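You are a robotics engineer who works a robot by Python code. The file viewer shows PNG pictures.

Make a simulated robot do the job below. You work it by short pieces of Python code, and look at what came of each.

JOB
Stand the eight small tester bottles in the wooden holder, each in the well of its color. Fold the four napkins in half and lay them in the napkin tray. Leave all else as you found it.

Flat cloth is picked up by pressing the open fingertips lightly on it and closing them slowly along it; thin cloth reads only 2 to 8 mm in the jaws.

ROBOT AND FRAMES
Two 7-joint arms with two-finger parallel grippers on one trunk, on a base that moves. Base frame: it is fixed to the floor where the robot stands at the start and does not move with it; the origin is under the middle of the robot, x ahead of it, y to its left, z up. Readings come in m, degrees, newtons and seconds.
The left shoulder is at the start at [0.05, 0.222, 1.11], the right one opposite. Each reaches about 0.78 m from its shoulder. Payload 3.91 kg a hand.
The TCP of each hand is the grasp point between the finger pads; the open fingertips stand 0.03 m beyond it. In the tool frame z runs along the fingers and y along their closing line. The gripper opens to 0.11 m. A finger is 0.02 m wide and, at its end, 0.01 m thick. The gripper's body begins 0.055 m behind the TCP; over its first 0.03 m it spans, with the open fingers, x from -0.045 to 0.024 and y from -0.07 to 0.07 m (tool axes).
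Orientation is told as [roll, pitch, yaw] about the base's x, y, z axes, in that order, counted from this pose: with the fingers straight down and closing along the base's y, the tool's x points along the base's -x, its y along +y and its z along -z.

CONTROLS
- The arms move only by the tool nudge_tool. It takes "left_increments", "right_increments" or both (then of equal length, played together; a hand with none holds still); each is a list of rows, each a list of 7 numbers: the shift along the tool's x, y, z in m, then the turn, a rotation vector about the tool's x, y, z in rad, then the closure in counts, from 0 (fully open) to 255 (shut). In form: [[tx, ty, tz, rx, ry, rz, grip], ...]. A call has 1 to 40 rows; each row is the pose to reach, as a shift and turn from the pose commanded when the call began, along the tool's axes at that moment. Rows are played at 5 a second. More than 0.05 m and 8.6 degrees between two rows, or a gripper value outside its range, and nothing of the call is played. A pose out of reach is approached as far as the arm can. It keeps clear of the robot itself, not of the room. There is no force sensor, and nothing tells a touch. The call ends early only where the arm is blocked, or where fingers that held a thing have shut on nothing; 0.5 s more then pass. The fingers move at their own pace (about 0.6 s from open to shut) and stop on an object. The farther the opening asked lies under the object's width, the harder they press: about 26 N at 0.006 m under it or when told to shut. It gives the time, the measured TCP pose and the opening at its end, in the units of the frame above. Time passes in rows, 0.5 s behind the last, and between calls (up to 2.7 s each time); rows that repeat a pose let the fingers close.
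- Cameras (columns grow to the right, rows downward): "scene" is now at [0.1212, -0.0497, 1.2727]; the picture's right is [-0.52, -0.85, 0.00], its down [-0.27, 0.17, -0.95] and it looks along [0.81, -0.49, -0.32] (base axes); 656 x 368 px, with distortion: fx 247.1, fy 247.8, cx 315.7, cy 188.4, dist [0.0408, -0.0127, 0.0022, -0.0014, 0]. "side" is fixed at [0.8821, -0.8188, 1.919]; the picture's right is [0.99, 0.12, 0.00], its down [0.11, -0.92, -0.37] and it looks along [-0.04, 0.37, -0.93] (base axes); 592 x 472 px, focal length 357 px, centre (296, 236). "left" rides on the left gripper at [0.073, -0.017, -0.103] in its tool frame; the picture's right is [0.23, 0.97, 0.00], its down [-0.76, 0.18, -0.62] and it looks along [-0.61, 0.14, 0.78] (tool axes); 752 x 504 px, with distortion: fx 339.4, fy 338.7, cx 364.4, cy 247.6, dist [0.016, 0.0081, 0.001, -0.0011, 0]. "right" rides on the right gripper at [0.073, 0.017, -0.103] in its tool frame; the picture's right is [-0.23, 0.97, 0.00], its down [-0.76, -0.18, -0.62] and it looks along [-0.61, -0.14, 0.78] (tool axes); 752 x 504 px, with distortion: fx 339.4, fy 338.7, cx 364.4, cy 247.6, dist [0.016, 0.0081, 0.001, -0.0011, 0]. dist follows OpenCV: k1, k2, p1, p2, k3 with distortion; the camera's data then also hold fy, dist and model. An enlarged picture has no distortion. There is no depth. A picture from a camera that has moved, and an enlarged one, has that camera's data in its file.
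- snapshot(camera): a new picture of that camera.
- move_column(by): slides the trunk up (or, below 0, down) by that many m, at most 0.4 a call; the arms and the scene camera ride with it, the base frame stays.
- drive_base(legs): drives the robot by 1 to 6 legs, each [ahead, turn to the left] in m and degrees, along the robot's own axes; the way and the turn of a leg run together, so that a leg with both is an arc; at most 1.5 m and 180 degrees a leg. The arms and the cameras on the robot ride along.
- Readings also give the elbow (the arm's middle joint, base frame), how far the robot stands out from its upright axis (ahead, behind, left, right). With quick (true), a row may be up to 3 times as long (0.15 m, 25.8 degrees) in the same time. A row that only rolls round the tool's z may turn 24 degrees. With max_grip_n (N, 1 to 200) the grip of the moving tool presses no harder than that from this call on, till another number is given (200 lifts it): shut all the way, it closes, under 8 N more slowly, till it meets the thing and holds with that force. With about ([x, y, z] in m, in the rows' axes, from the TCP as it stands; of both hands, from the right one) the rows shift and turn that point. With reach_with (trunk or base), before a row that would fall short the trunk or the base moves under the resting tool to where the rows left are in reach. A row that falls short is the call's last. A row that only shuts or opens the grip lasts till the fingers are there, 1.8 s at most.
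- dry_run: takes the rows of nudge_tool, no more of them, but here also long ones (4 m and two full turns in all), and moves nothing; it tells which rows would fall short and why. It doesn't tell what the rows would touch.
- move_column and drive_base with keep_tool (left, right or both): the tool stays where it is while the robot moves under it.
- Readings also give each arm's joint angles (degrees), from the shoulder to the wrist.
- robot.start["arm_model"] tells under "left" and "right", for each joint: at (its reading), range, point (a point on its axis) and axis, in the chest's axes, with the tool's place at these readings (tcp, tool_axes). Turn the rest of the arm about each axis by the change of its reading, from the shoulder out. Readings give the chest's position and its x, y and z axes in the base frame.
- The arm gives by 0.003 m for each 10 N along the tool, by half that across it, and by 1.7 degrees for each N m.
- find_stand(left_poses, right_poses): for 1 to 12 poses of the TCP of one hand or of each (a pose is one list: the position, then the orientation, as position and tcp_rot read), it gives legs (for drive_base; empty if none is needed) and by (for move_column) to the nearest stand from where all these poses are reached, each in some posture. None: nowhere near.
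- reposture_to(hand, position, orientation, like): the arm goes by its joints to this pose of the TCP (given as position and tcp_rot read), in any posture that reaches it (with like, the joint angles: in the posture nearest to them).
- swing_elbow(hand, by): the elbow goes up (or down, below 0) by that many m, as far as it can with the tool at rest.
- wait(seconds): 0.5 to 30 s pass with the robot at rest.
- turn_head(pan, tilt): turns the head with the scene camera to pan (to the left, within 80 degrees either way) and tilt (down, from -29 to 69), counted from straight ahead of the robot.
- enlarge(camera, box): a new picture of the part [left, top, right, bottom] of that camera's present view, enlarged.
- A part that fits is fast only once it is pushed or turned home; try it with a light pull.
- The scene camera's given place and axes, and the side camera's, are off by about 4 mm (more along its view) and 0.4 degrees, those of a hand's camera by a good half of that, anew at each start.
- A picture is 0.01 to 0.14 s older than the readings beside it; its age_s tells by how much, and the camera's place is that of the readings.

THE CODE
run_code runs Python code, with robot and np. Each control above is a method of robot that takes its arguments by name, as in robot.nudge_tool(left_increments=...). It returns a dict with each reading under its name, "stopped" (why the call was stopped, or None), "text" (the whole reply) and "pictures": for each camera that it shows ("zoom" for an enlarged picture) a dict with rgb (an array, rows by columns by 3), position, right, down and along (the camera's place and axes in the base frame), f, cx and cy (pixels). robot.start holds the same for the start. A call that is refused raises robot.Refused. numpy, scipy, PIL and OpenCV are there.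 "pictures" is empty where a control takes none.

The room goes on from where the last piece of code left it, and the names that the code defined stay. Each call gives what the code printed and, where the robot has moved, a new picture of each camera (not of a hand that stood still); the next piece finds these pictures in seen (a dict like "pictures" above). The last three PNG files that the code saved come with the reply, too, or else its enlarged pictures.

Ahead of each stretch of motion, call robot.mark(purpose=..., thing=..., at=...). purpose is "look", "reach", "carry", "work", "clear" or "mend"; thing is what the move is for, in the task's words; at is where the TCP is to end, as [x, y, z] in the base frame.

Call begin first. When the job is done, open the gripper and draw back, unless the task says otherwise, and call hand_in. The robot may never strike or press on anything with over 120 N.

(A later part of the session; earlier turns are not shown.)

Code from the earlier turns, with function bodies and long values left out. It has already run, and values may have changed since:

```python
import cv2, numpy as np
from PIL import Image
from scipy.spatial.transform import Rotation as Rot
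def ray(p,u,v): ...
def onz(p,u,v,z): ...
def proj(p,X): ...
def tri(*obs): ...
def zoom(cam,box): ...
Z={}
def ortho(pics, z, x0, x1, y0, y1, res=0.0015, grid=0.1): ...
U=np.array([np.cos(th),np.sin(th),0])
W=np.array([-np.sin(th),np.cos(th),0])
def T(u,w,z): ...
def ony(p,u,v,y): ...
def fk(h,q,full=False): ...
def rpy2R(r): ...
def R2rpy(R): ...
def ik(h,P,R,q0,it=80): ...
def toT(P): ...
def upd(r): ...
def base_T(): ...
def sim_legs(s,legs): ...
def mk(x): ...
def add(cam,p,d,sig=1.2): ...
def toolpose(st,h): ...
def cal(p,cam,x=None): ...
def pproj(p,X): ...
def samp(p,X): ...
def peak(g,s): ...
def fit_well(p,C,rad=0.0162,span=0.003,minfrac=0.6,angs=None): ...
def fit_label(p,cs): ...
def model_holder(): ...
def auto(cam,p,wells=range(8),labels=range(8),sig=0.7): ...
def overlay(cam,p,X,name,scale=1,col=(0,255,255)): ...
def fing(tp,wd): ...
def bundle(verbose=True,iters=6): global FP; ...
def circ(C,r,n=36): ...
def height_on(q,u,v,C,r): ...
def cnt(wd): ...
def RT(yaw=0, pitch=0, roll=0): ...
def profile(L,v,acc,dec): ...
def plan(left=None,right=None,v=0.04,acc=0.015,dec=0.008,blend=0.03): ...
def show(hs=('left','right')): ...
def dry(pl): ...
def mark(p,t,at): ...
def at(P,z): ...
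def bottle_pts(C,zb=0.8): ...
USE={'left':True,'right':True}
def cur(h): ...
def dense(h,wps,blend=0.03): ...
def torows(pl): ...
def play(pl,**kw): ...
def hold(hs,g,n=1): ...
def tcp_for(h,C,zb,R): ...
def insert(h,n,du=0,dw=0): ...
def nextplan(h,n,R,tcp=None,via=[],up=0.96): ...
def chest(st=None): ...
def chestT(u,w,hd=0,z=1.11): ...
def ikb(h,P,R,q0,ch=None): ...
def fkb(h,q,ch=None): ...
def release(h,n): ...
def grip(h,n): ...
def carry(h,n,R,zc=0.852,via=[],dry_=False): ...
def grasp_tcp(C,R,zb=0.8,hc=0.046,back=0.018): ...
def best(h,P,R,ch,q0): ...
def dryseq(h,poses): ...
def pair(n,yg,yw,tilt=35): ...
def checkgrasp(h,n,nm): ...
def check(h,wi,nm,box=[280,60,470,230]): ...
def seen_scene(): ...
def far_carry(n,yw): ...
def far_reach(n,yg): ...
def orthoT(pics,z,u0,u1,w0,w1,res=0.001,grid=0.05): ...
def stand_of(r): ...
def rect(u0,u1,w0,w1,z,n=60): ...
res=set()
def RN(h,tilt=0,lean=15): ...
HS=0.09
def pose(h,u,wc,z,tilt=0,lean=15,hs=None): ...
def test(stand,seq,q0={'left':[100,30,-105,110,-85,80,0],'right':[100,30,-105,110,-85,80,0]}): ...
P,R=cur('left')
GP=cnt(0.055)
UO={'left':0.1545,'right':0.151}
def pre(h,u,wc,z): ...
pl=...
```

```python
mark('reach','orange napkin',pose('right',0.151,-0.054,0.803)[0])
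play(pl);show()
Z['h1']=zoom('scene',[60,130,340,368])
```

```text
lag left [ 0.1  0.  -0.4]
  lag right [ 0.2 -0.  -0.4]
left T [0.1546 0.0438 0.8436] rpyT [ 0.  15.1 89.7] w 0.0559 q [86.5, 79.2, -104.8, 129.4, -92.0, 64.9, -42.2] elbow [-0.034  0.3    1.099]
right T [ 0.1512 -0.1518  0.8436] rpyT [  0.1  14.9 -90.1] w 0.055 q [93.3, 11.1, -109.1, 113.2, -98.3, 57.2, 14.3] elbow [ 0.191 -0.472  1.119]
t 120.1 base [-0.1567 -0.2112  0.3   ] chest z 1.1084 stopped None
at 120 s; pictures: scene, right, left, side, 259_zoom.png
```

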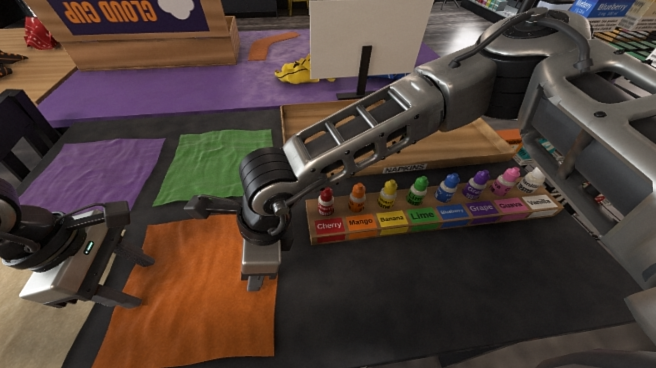

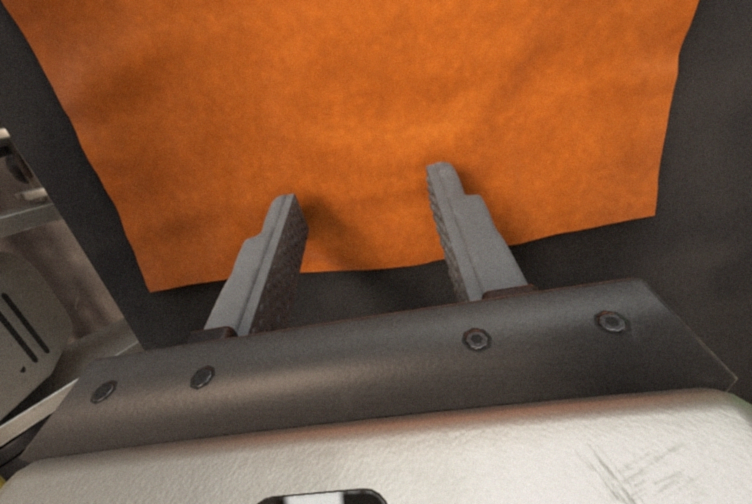

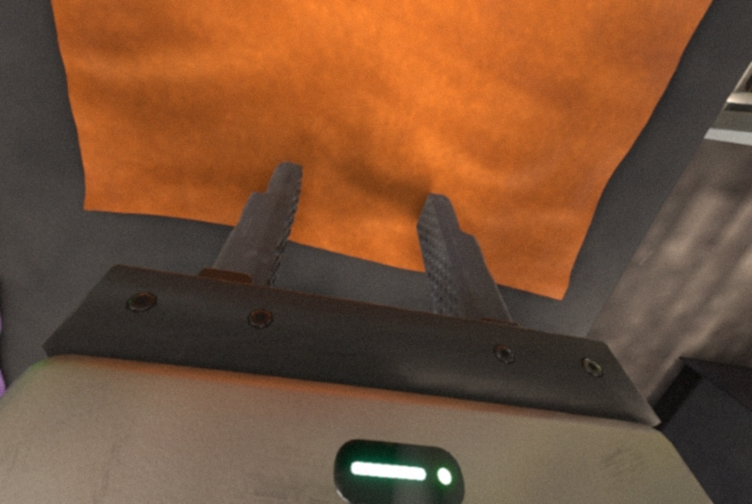

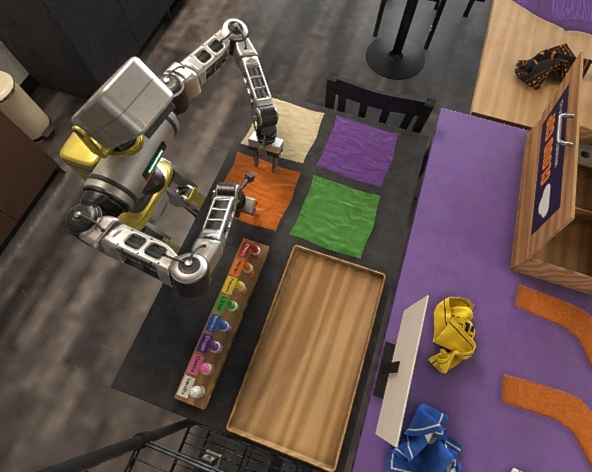

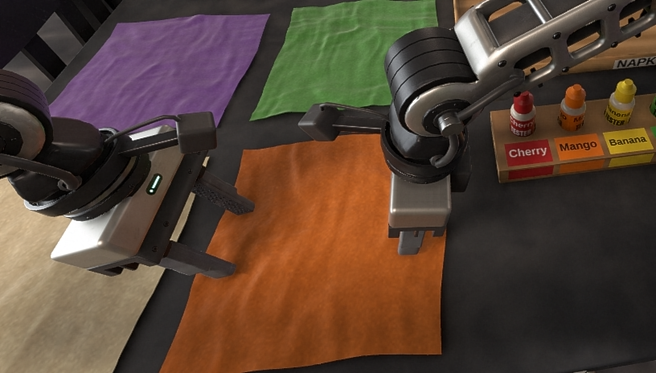

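```python
rc=cal(seen['right'],'right');lc=cal(seen['left'],'left');hs=cal(Z['h1'],'scene')
for nm,q,uv in[('nr',rc,(150,291)),('fr',rc,(655,215.5)),('fl',lc,(85,209)),('nl',lc,(563,298))]: print(nm,toT(onz(q,*uv,0.802)))
for a in[((rc,150,291),(hs,441,355)),((lc,85,209),(hs,242,150))]:
    X,e=tri(*a);print(toT(X),e)
o,_=orthoT([('left',seen['left'])],0.802,0,0.3,-0.08,0.1);o2,_=orthoT([('right',seen['right'])],0.802,0,0.3,-0.21,-0.03)
Image.fromarray(cv2.resize(np.concatenate([o,o2],1),None,fx=2.5,fy=2.5)).save('o1.png')
```

```text
nr [ 0.0213 -0.1759  0.802 ]
fr [ 0.2772 -0.1831  0.802 ]
fl [0.2806 0.0722 0.802 ]
nl [0.0246 0.076  0.802 ]
[ 0.023  -0.1746  0.8041] [0.0005, 0.0005]
[0.2797 0.0715 0.8037] [0.0001, 0.0001]
at 120 s; pictures: o1.png
```

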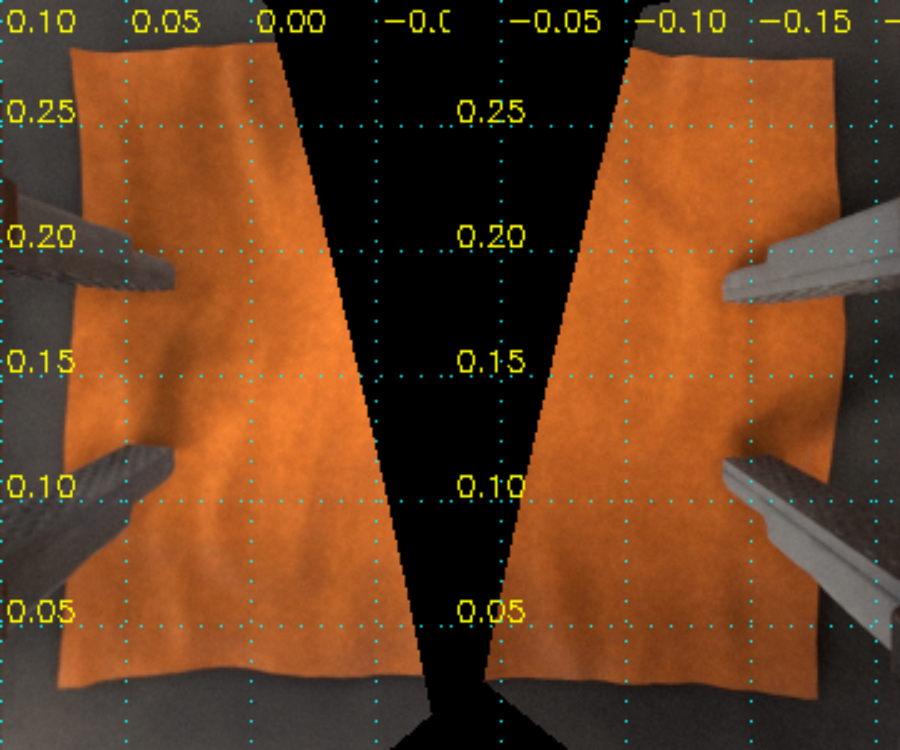

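```python
UO={'left':0.1535,'right':0.1505}
mark('reach','orange napkin',pose('right',0.1505,-0.054,0.802)[0])
pl=plan(left=[pre('left',UO['left'],-0.054,0.802)],right=[pre('right',UO['right'],-0.054,0.802)],v=0.005,acc=0.004,dec=0.0012)
print(len(pl['left']));play(pl);show()
zoom('left',[240,120,500,290]);zoom('right',[230,120,490,290]);
```

```text
6
  lag left [-0.  -0.   1.5]
  lag right [ 0.8 -0.2  1.7]
left T [0.1535 0.0437 0.8325] rpyT [-0.1 15.1 89.7] w 0.0533 q [88.6, 78.5, -109.7, 128.9, -93.4, 62.3, -42.1] elbow [-0.031  0.298  1.1  ]
right T [ 0.1513 -0.152   0.8327] rpyT [  0.2  15.  -90.1] w 0.0548 q [92.0, 10.8, -110.2, 112.5, -100.1, 56.4, 14.6] elbow [ 0.191 -0.47   1.112]
t 121.6 base [-0.1567 -0.2112  0.3   ] chest z 1.1089 stopped None
at 122 s; pictures: scene, right, left, side, 262_zoom.png, 263_zoom.png
```

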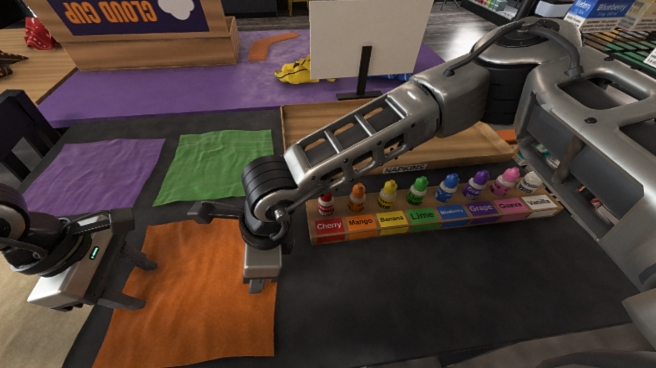

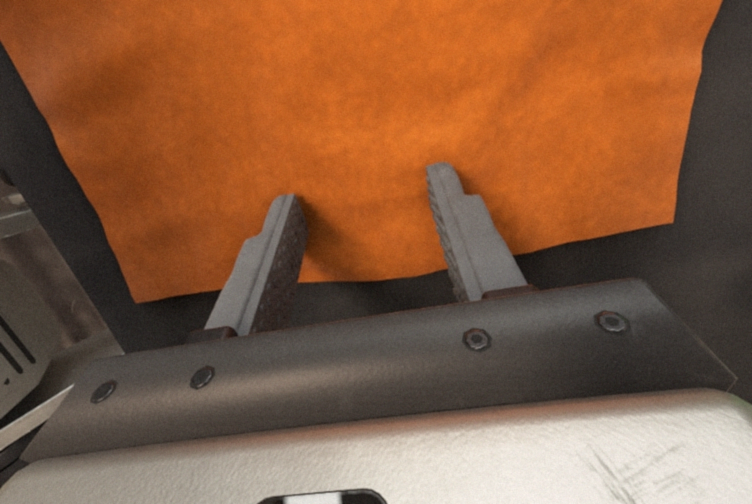

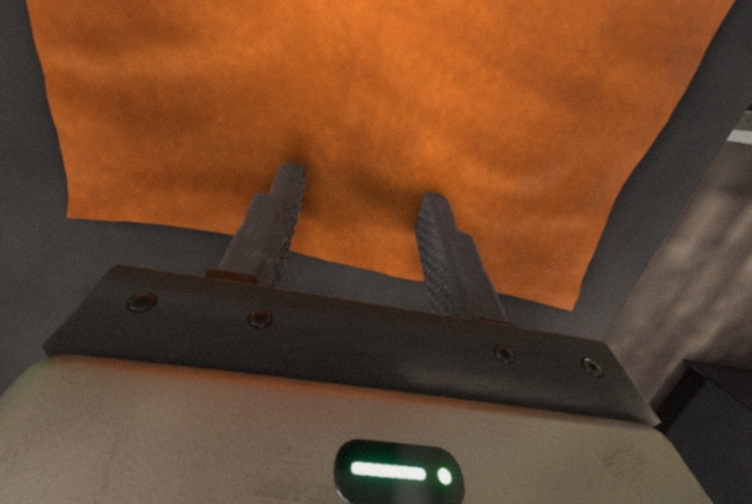

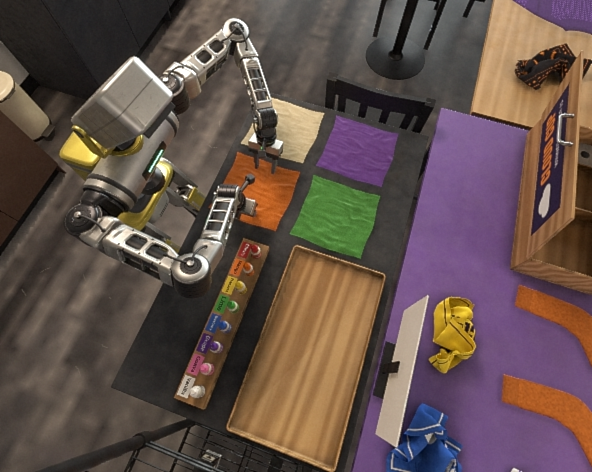

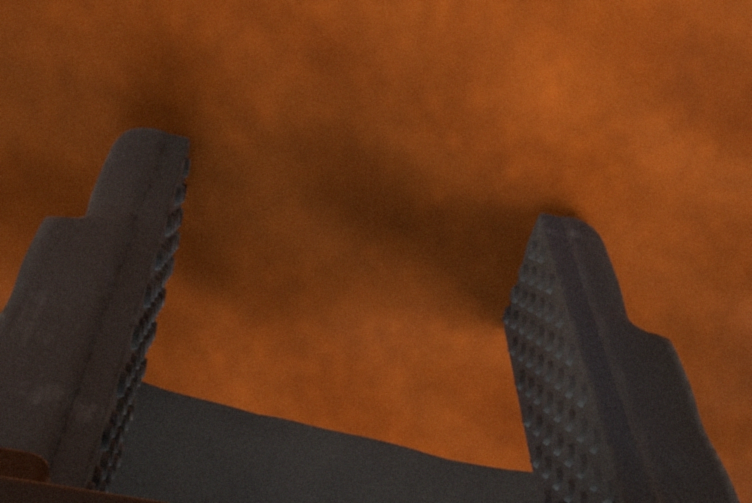

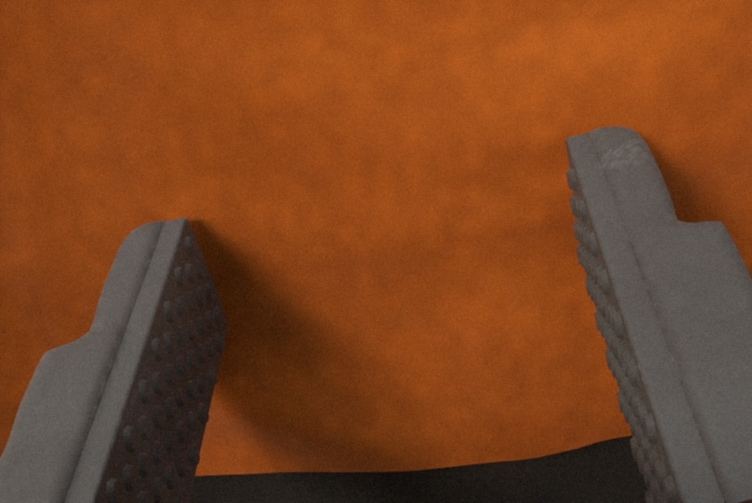

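```python
def pinch(name):
    mark('work',name+' napkin: pinch its midline',cur('right')[0])
    gs=[cnt(w_) for w_ in (0.048,0.041,0.034,0.027,0.020,0.0135)]+[255,255]
    play({h:[(cur(h)[0],cur(h)[1],g) for g in gs] for h in('left','right')},max_grip_n=25);show()
    zoom('left',[240,120,500,290]);zoom('right',[230,120,490,290])
pinch('orange')
zoom('scene',[60,130,340,368]);
```

```text
lag left [ 0.9 -0.3  1.5]
  lag right [0.4 0.4 1.7]
left T [0.1544 0.0435 0.8325] rpyT [-0.4 15.  89.6] w 0.0027 q [88.4, 78.5, -109.5, 128.9, -93.8, 62.2, -41.9] elbow [-0.031  0.298  1.1  ]
right T [ 0.1509 -0.1513  0.8327] rpyT [  0.1  15.1 -90. ] w 0.0027 q [91.9, 10.8, -110.2, 112.5, -100.0, 56.4, 14.3] elbow [ 0.191 -0.47   1.112]
t 129.8 base [-0.1567 -0.2112  0.3   ] chest z 1.1087 stopped None
at 130 s; pictures: scene, right, left, side, 266_zoom.png, 267_zoom.png, 268_zoom.png
```

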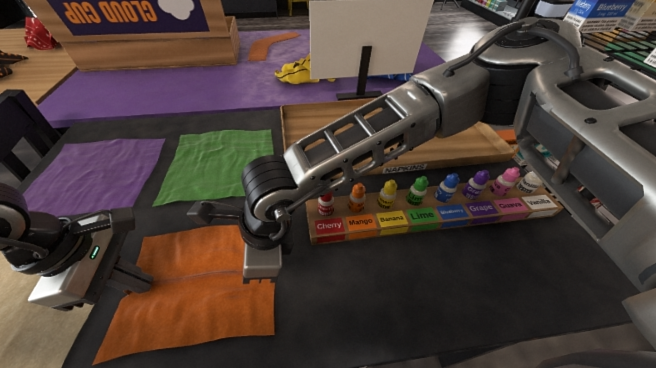

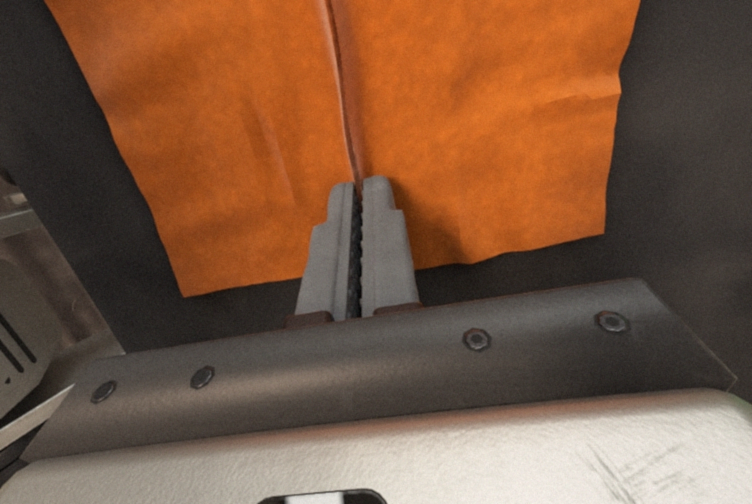

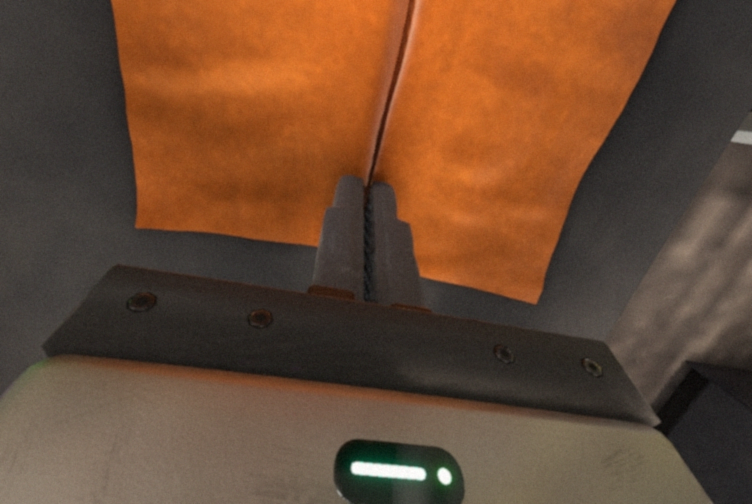

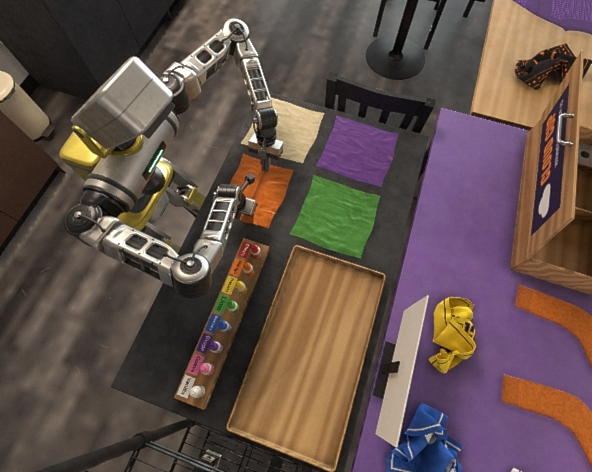

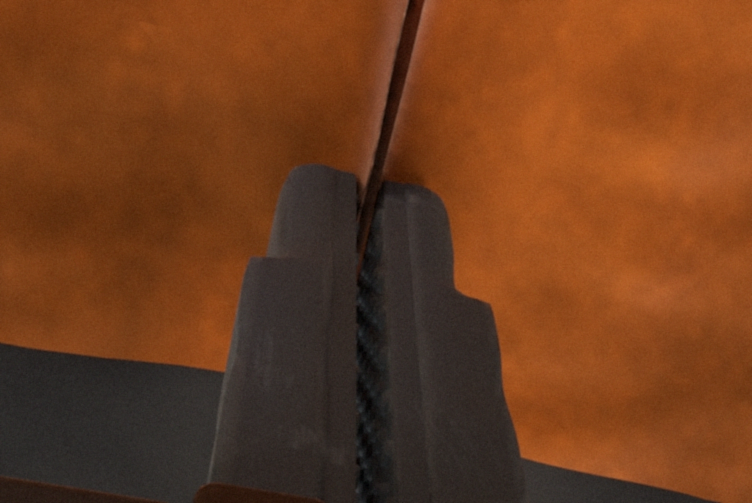

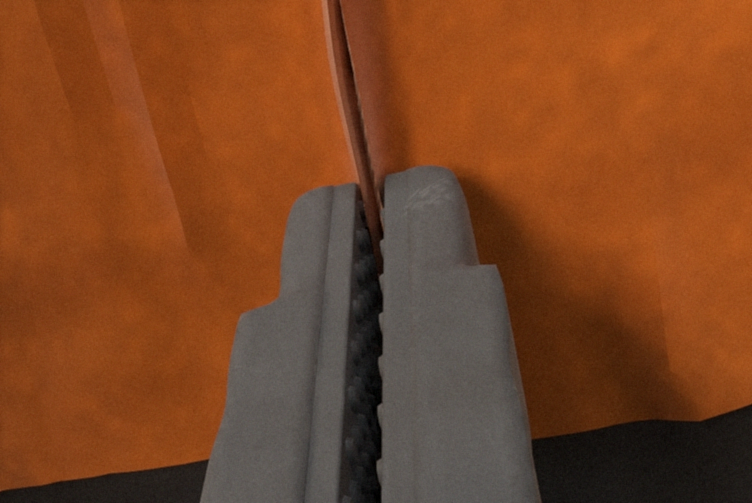

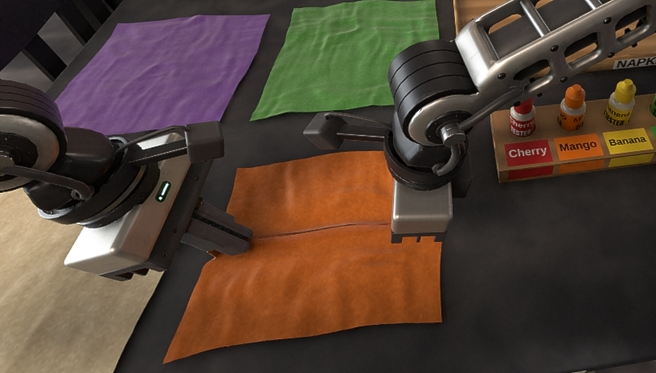

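```python
rc=cal(seen['right'],'right');lc=cal(seen['left'],'left')
for nm,q,uv in[('nr',rc,(184,297)),('fr',rc,(605,234)),('fl',lc,(137,227)),('nl',lc,(538,303))]: print(nm,toT(onz(q,*uv,0.803)))
def both(seq,**kw):
    # seq of (u,wc,z,tilt[,grip])
    wp={h:[pose(h,s[0]+DU[h],s[1],s[2],s[3])+((s[4],) if len(s)>4 else ()) for s in seq] for h in('left','right')}
    return plan(**wp,**kw)
DU={'left':0,'right':0}
pl=both([(0.152,-0.054,0.87,0),(0.16,-0.056,0.955,0)],v=0.02,acc=0.005,dec=0.006)
mark('work','orange napkin: lift it so that it folds in half',pl['right'][-1][0])
play(pl);show()
zoom('scene',[20,110,340,368]);zoom('side',[190,110,330,230]);
```

```text
nr [ 0.0482 -0.1772  0.803 ]
fr [ 0.2497 -0.1814  0.803 ]
fl [0.2522 0.0715 0.803 ]
nl [0.0482 0.0753 0.803 ]
  lag left [-0.2  0.4  0.2]
  lag right [0.3 0.3 0.1]
left T [0.1598 0.0422 0.9842] rpyT [-0.2 15.  89.8] w 0.0027 q [103.3, 79.5, -91.7, 130.0, -71.4, 85.4, -39.3] elbow [-0.036  0.3    1.129]
right T [ 0.1603 -0.1534  0.9841] rpyT [  0.1  15.  -90. ] w 0.0026 q [105.8, 14.9, -93.8, 113.1, -77.9, 69.5, 7.8] elbow [ 0.177 -0.49   1.191]
t 132.6 base [-0.1567 -0.2112  0.3   ] chest z 1.1124 stopped None
at 134 s; pictures: scene, right, left, side, 271_zoom.png, 272_zoom.png
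```

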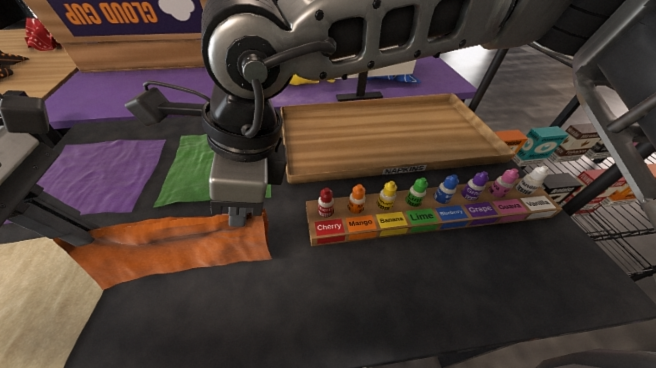

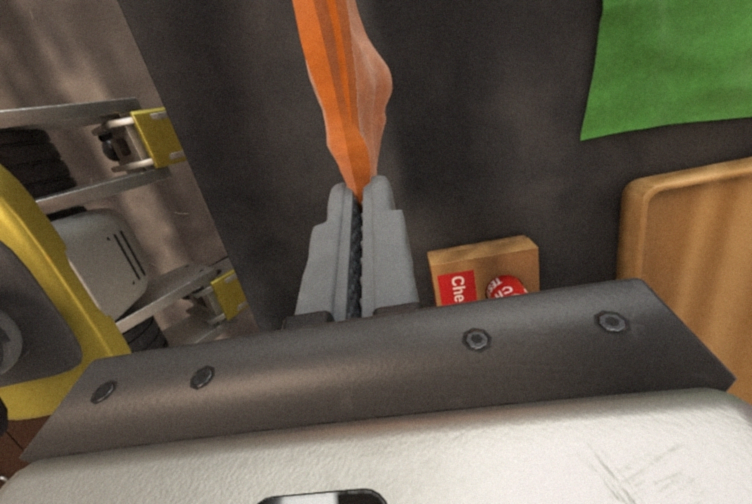

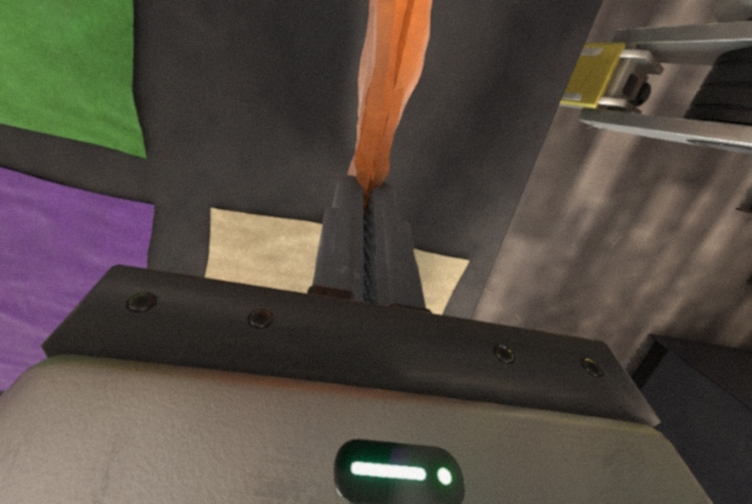

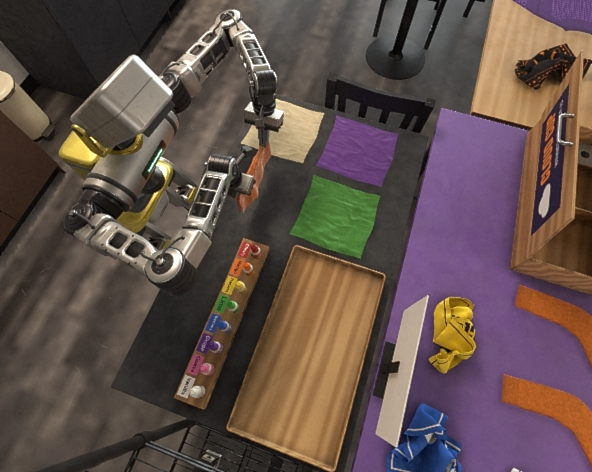

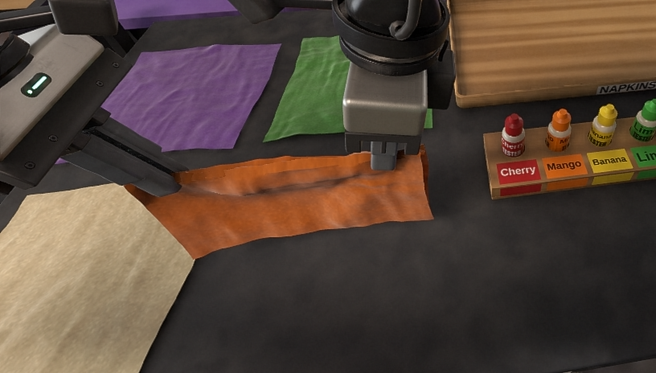

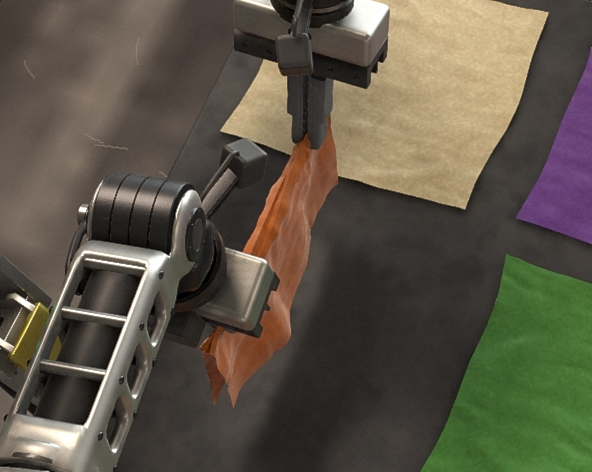

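```python
za=zoom('scene',[20,110,340,368]);zb=zoom('side',[190,110,330,230])
qa=cal(za,'scene');qb=cal(zb,'side')
X,e=tri((qa,433,219),(qb,215,405));print('near layer right corner',toT(X),e)
def onu(q,u,v,u0):
    o,d=ray(q,u,v);return toT(o+d*((u0+0.545-o@U)/(d@U)))
def onw(q,u,v,w0):
    o,d=ray(q,u,v);return toT(o+d*((w0-o@W)/(d@W)))
print('near left',onw(qa,193,259,0.072),'far right',onw(qb,234,407,-0.18),'far left',onw(qb,338,182,0.07))
zoom('scene',[60,190,280,300]);zoom('left',[280,0,480,230]);zoom('right',[260,0,460,230]);
```

```text
near layer right corner [ 0.1478 -0.1771  0.8504] [0.0, 0.0]
near left [0.1377 0.072  0.8493] far right [ 0.1687 -0.18    0.8668] far left [0.1647 0.07   0.8474]
at 134 s; pictures: 276_zoom.png, 277_zoom.png, 278_zoom.png
```

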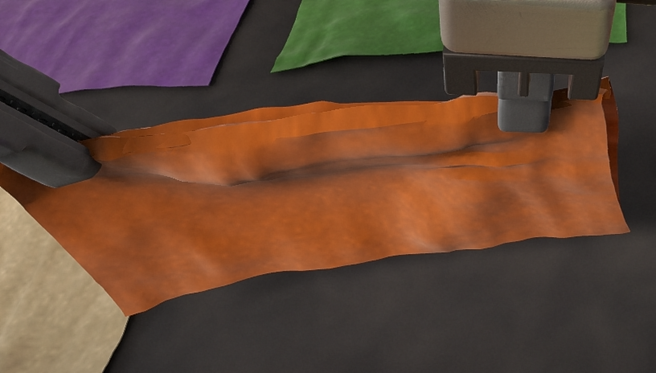

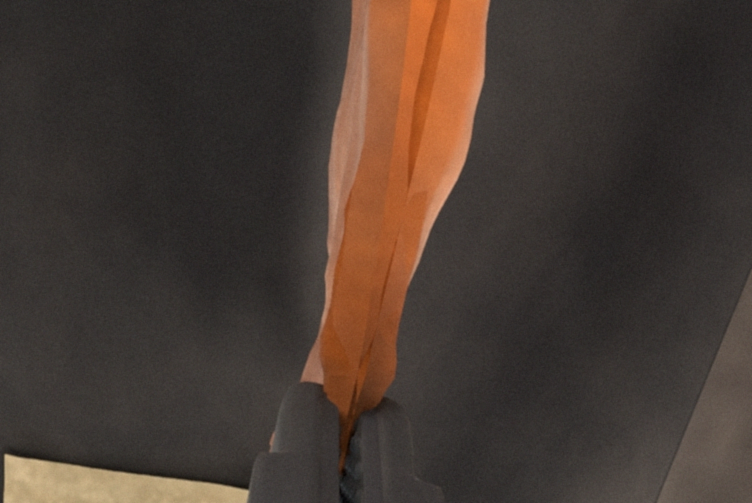

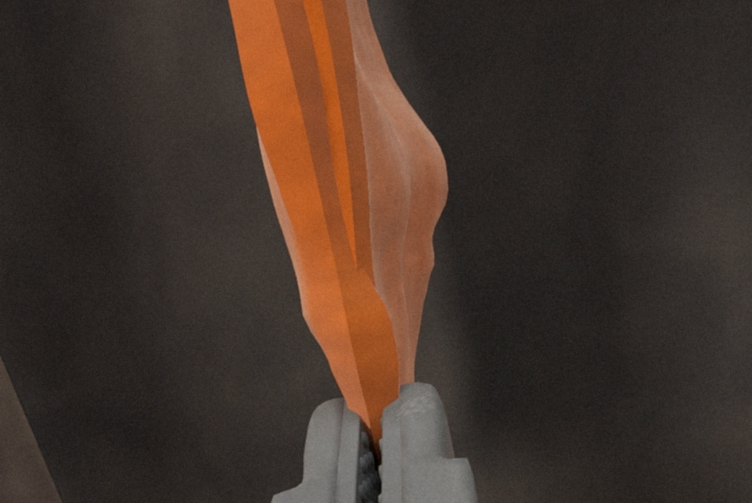

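```python
WL=-0.36;WR=-0.637
pl1=both([(0.35,-0.11,0.965,15),(0.555,WL,0.955,43),(0.555,WL,0.928,45)],v=0.03,acc=0.006,dec=0.005,blend=0.06)
dry(pl1)
def sync(pl):
    print('spacing',[round(float(np.linalg.norm((a[0]+0.03*a[1][:,2])-(b[0]+0.03*b[1][:,2]))),4) for a,b in zip(pl['left'],pl['right'])])
sync(pl1)
lay=[(0.52,WL,0.904,39),(0.47,WL,0.868,31),(0.42,WL,0.832,23),(0.393,WL,0.818,20)]
P0={h:cur(h) for h in('left','right')}
kw={}
for h in P0:
    ps=[pose(h,*s) for s in [(0.35,-0.11,0.965,15),(0.555,WL,0.955,43),(0.555,WL,0.928,45)]+lay]
    kw[h+'_increments']=[[float(a) for a in np.r_[P0[h][1].T@(P-P0[h][0]),Rot.from_matrix(P0[h][1].T@R).as_rotvec()]]+[255] for P,R in ps]
print(robot.dry_run(**kw)['text'])
```

```text
dry {'left': 23, 'right': 23} every row is in reach
spacing [0.18, 0.18, 0.18, 0.18, 0.18, 0.18, 0.18, 0.18, 0.18, 0.18, 0.18, 0.18, 0.18, 0.18, 0.18, 0.18, 0.18, 0.18, 0.18, 0.18, 0.18, 0.18, 0.18]
every row is in reach
at 134 s; pictures: scene, side
```

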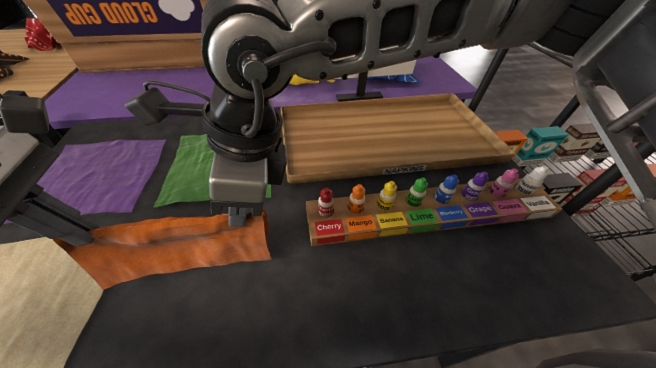

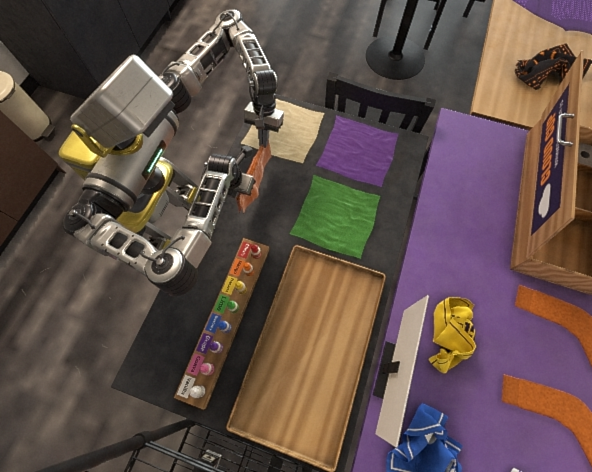

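```python
mark('carry','orange napkin to the napkin tray',pl1['right'][-1][0])
play(pl1);show()
zoom('side',[215,200,400,400]);zoom('scene',[240,60,480,220]);
```

```text
lag left [-0.1 -0.4  0. ]
  lag right [ 0.5 -0.4 -0.2]
left T [ 0.5344 -0.2627  0.9485] rpyT [-46.   10.6  79.1] w 0.0027 q [90.1, -2.8, -98.7, 43.2, -110.0, 42.9, -38.2] elbow [ 0.19  -0.022  1.106]
right T [ 0.535  -0.4581  0.9483] rpyT [ 45.9  10.6 -79.2] w 0.0026 q [89.3, 39.9, -95.1, 64.3, -92.3, 38.1, -69.5] elbow [ 0.136 -0.609  1.104]
t 138.8 base [-0.1567 -0.2112  0.3   ] chest z 1.1083 stopped None
at 139 s; pictures: scene, right, left, side, 283_zoom.png, 284_zoom.png
```

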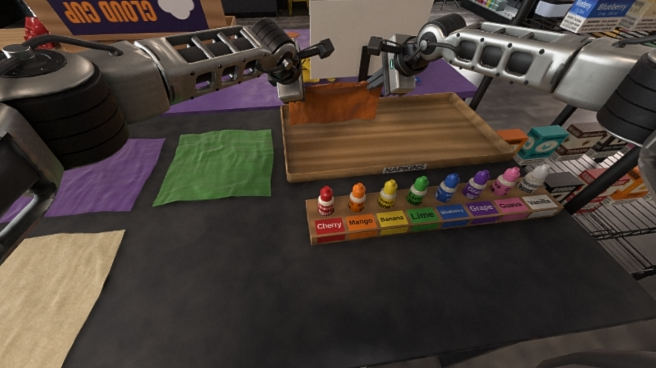

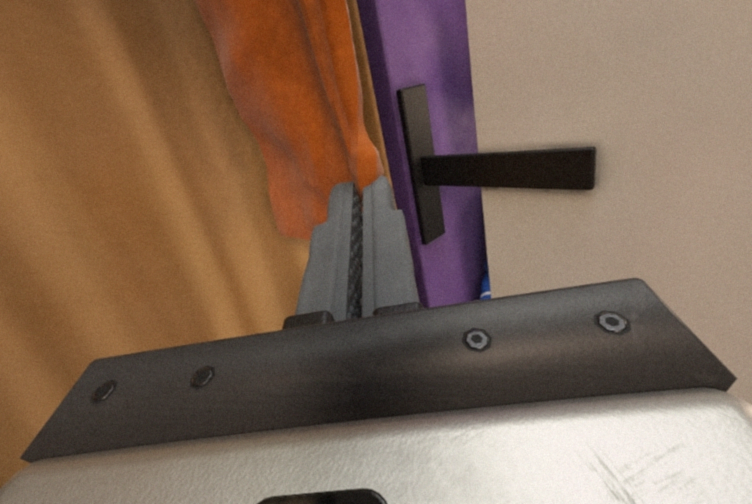

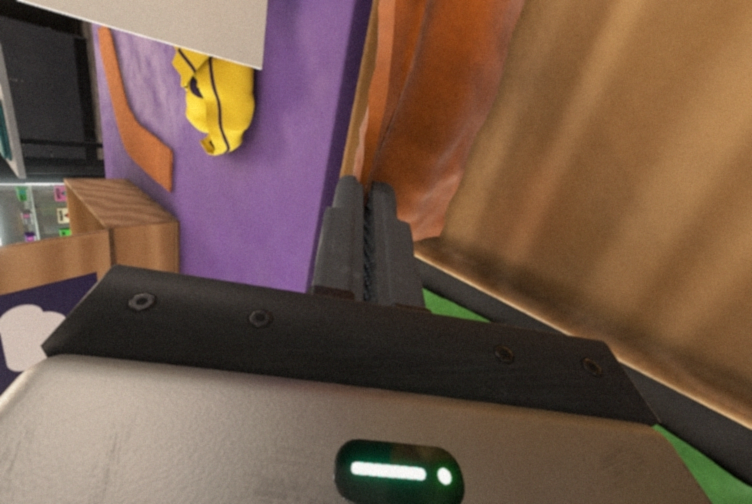

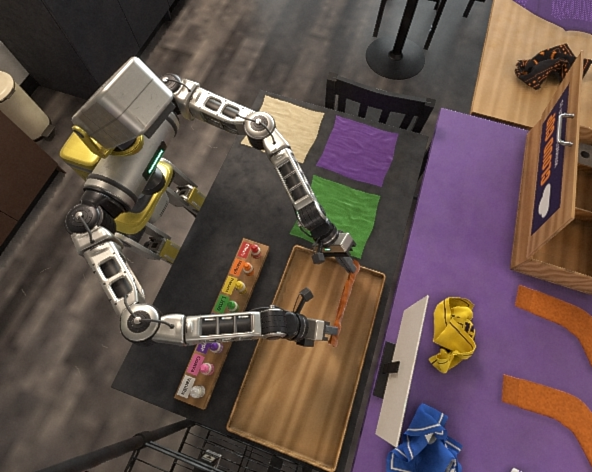

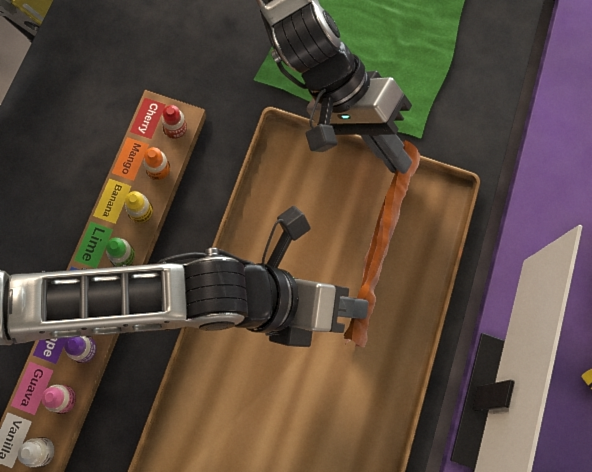

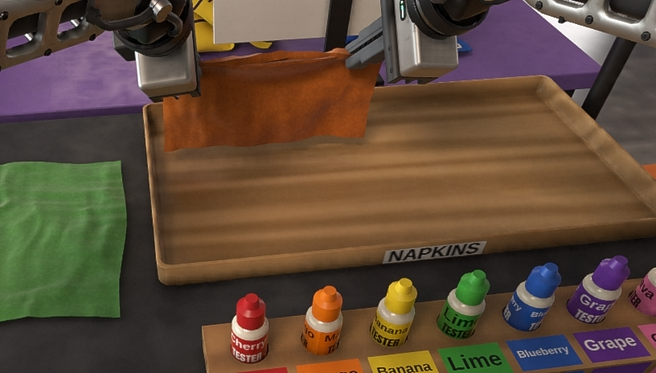

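```python
qa=cal(zoom('scene',[240,60,480,220]),'scene')
for a in[((qa,164,151),(cal(seen['left'],'left'),438,237)),((qa,364,137),(cal(seen['right'],'right'),279,236))]:
    X,e=tri(*a);print('bottom corner',toT(X),e)
pl=both(lay,v=0.016,acc=0.006,dec=0.003,blend=0.03)
mark('carry','orange napkin: lay it down in the napkin tray',pl['right'][-1][0])
play(pl);show()
zoom('side',[215,200,400,400]);zoom('scene',[240,60,480,220]);
```

```text
bottom corner [ 0.5584 -0.2327  0.8264] [0.0011, 0.0011]
bottom corner [ 0.5543 -0.4825  0.8264] [0.0011, 0.0011]
  lag left [-0.1  0.  -0.5]
  lag right [-0.   0.1 -0.5]
left T [ 0.3829 -0.2622  0.8447] rpyT [-20.6  13.8  84.8] w 0.0026 q [86.9, 8.0, -103.4, 74.2, -103.5, 54.8, -20.3] elbow [0.189 0.034 1.087]
right T [ 0.3831 -0.4577  0.8447] rpyT [ 20.9  14.1 -84.8] w 0.0026 q [87.7, 53.4, -103.9, 90.5, -91.5, 49.2, -54.9] elbow [ 0.088 -0.661  1.096]
t 142.8 base [-0.1567 -0.2112  0.3   ] chest z 1.1084 stopped None
at 143 s; pictures: scene, right, left, side, 286_zoom.png, 288_zoom.png, 289_zoom.png
```

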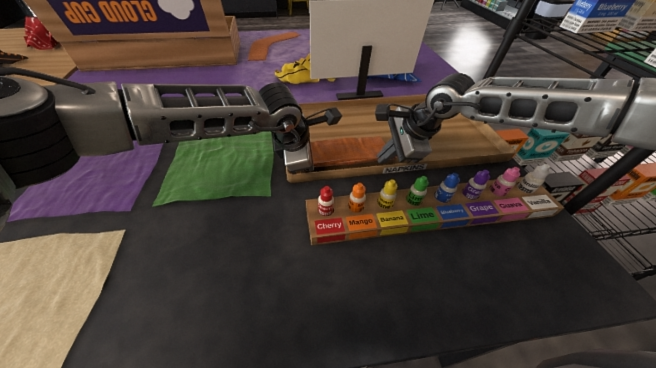

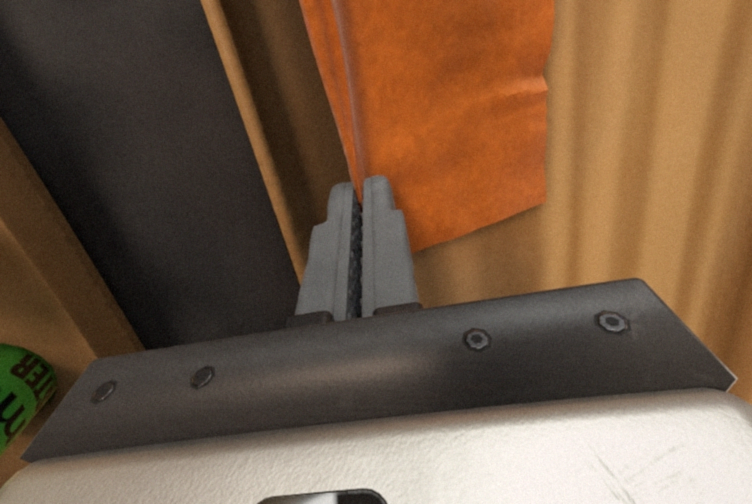

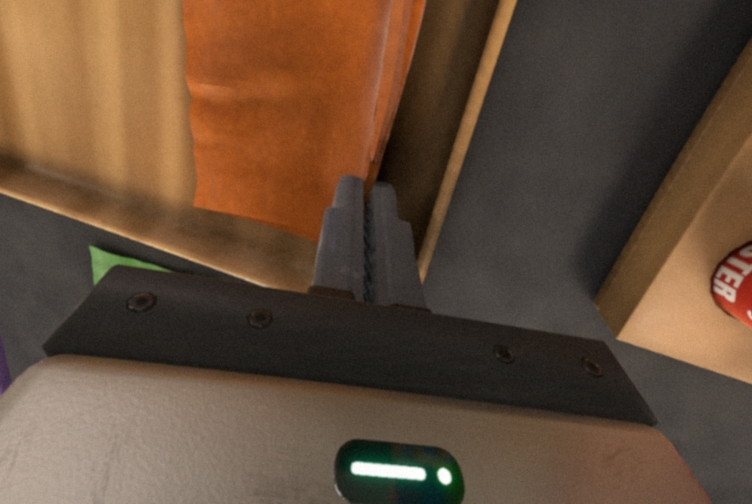

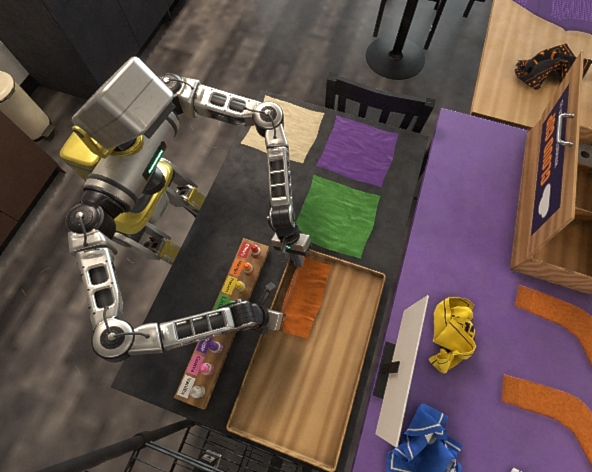

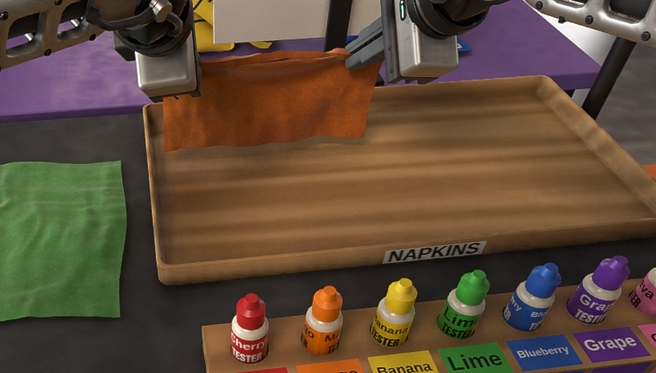

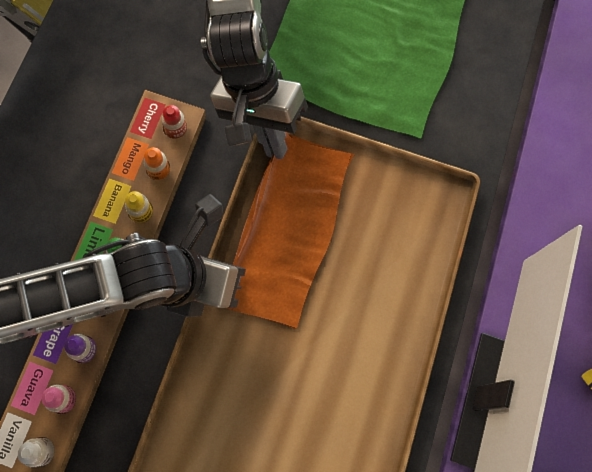

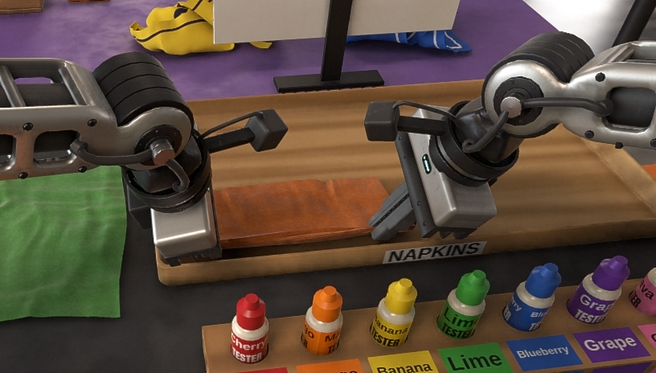

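```python
zl=zoom('left',[150,100,330,260]);zr=zoom('right',[400,120,600,270])
for nm,q,uv in[('fr',cal(seen['right'],'right'),(545,204)),('fl',cal(seen['left'],'left'),(194,207))]: print(nm,toT(onz(q,*uv,0.81)))
mark('clear','orange napkin',pose('right',0.39,WL,0.92,20)[0])
play(hold(['left','right'],cnt(0.024)))
pl=both([(0.386,WL,0.85,20,cnt(0.03)),(0.386,WL+0.01,0.95,12,GP)],v=0.025,acc=0.004,dec=0.01)
play(pl);show()
def traymap(name='o1.png'):
    a=zoom('side',[235,235,400,367]);b=zoom('side',[210,330,385,470])
    o,_=orthoT([('side',b),('side',a)],0.81,0.33,0.69,-0.80,-0.19,res=0.0006);Image.fromarray(o).save(name)
traymap()
Image.fromarray(zl['rgb']).save('o2.png')
Image.fromarray(zoom('scene',[270,100,430,190])['rgb']).save('o3.png')
```

```text
fr [ 0.4925 -0.4846  0.81  ]
fl [ 0.489 -0.233  0.81 ]
  lag left [-0.3 -0.1 -0.5]
  lag right [-0.1 -0.  -0.6]
  lag left [-0.3  0.2 -0.3]
  lag right [0.3 0.5 0.2]
left T [ 0.3797 -0.2521  0.978 ] rpyT [-12.6  14.7  86.8] w 0.0536 q [98.0, 9.5, -92.6, 71.5, -85.5, 72.4, -29.4] elbow [0.187 0.041 1.148]
right T [ 0.3802 -0.4472  0.9785] rpyT [ 12.5  14.6 -86.9] w 0.0536 q [102.4, 50.3, -98.7, 86.5, -76.8, 72.9, -56.3] elbow [ 0.097 -0.65   1.149]
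t 145.9 base [-0.1567 -0.2112  0.3   ] chest z 1.1077 stopped None
at 146 s; pictures: scene, right, left, side, o1.png, o2.png, o3.png
```

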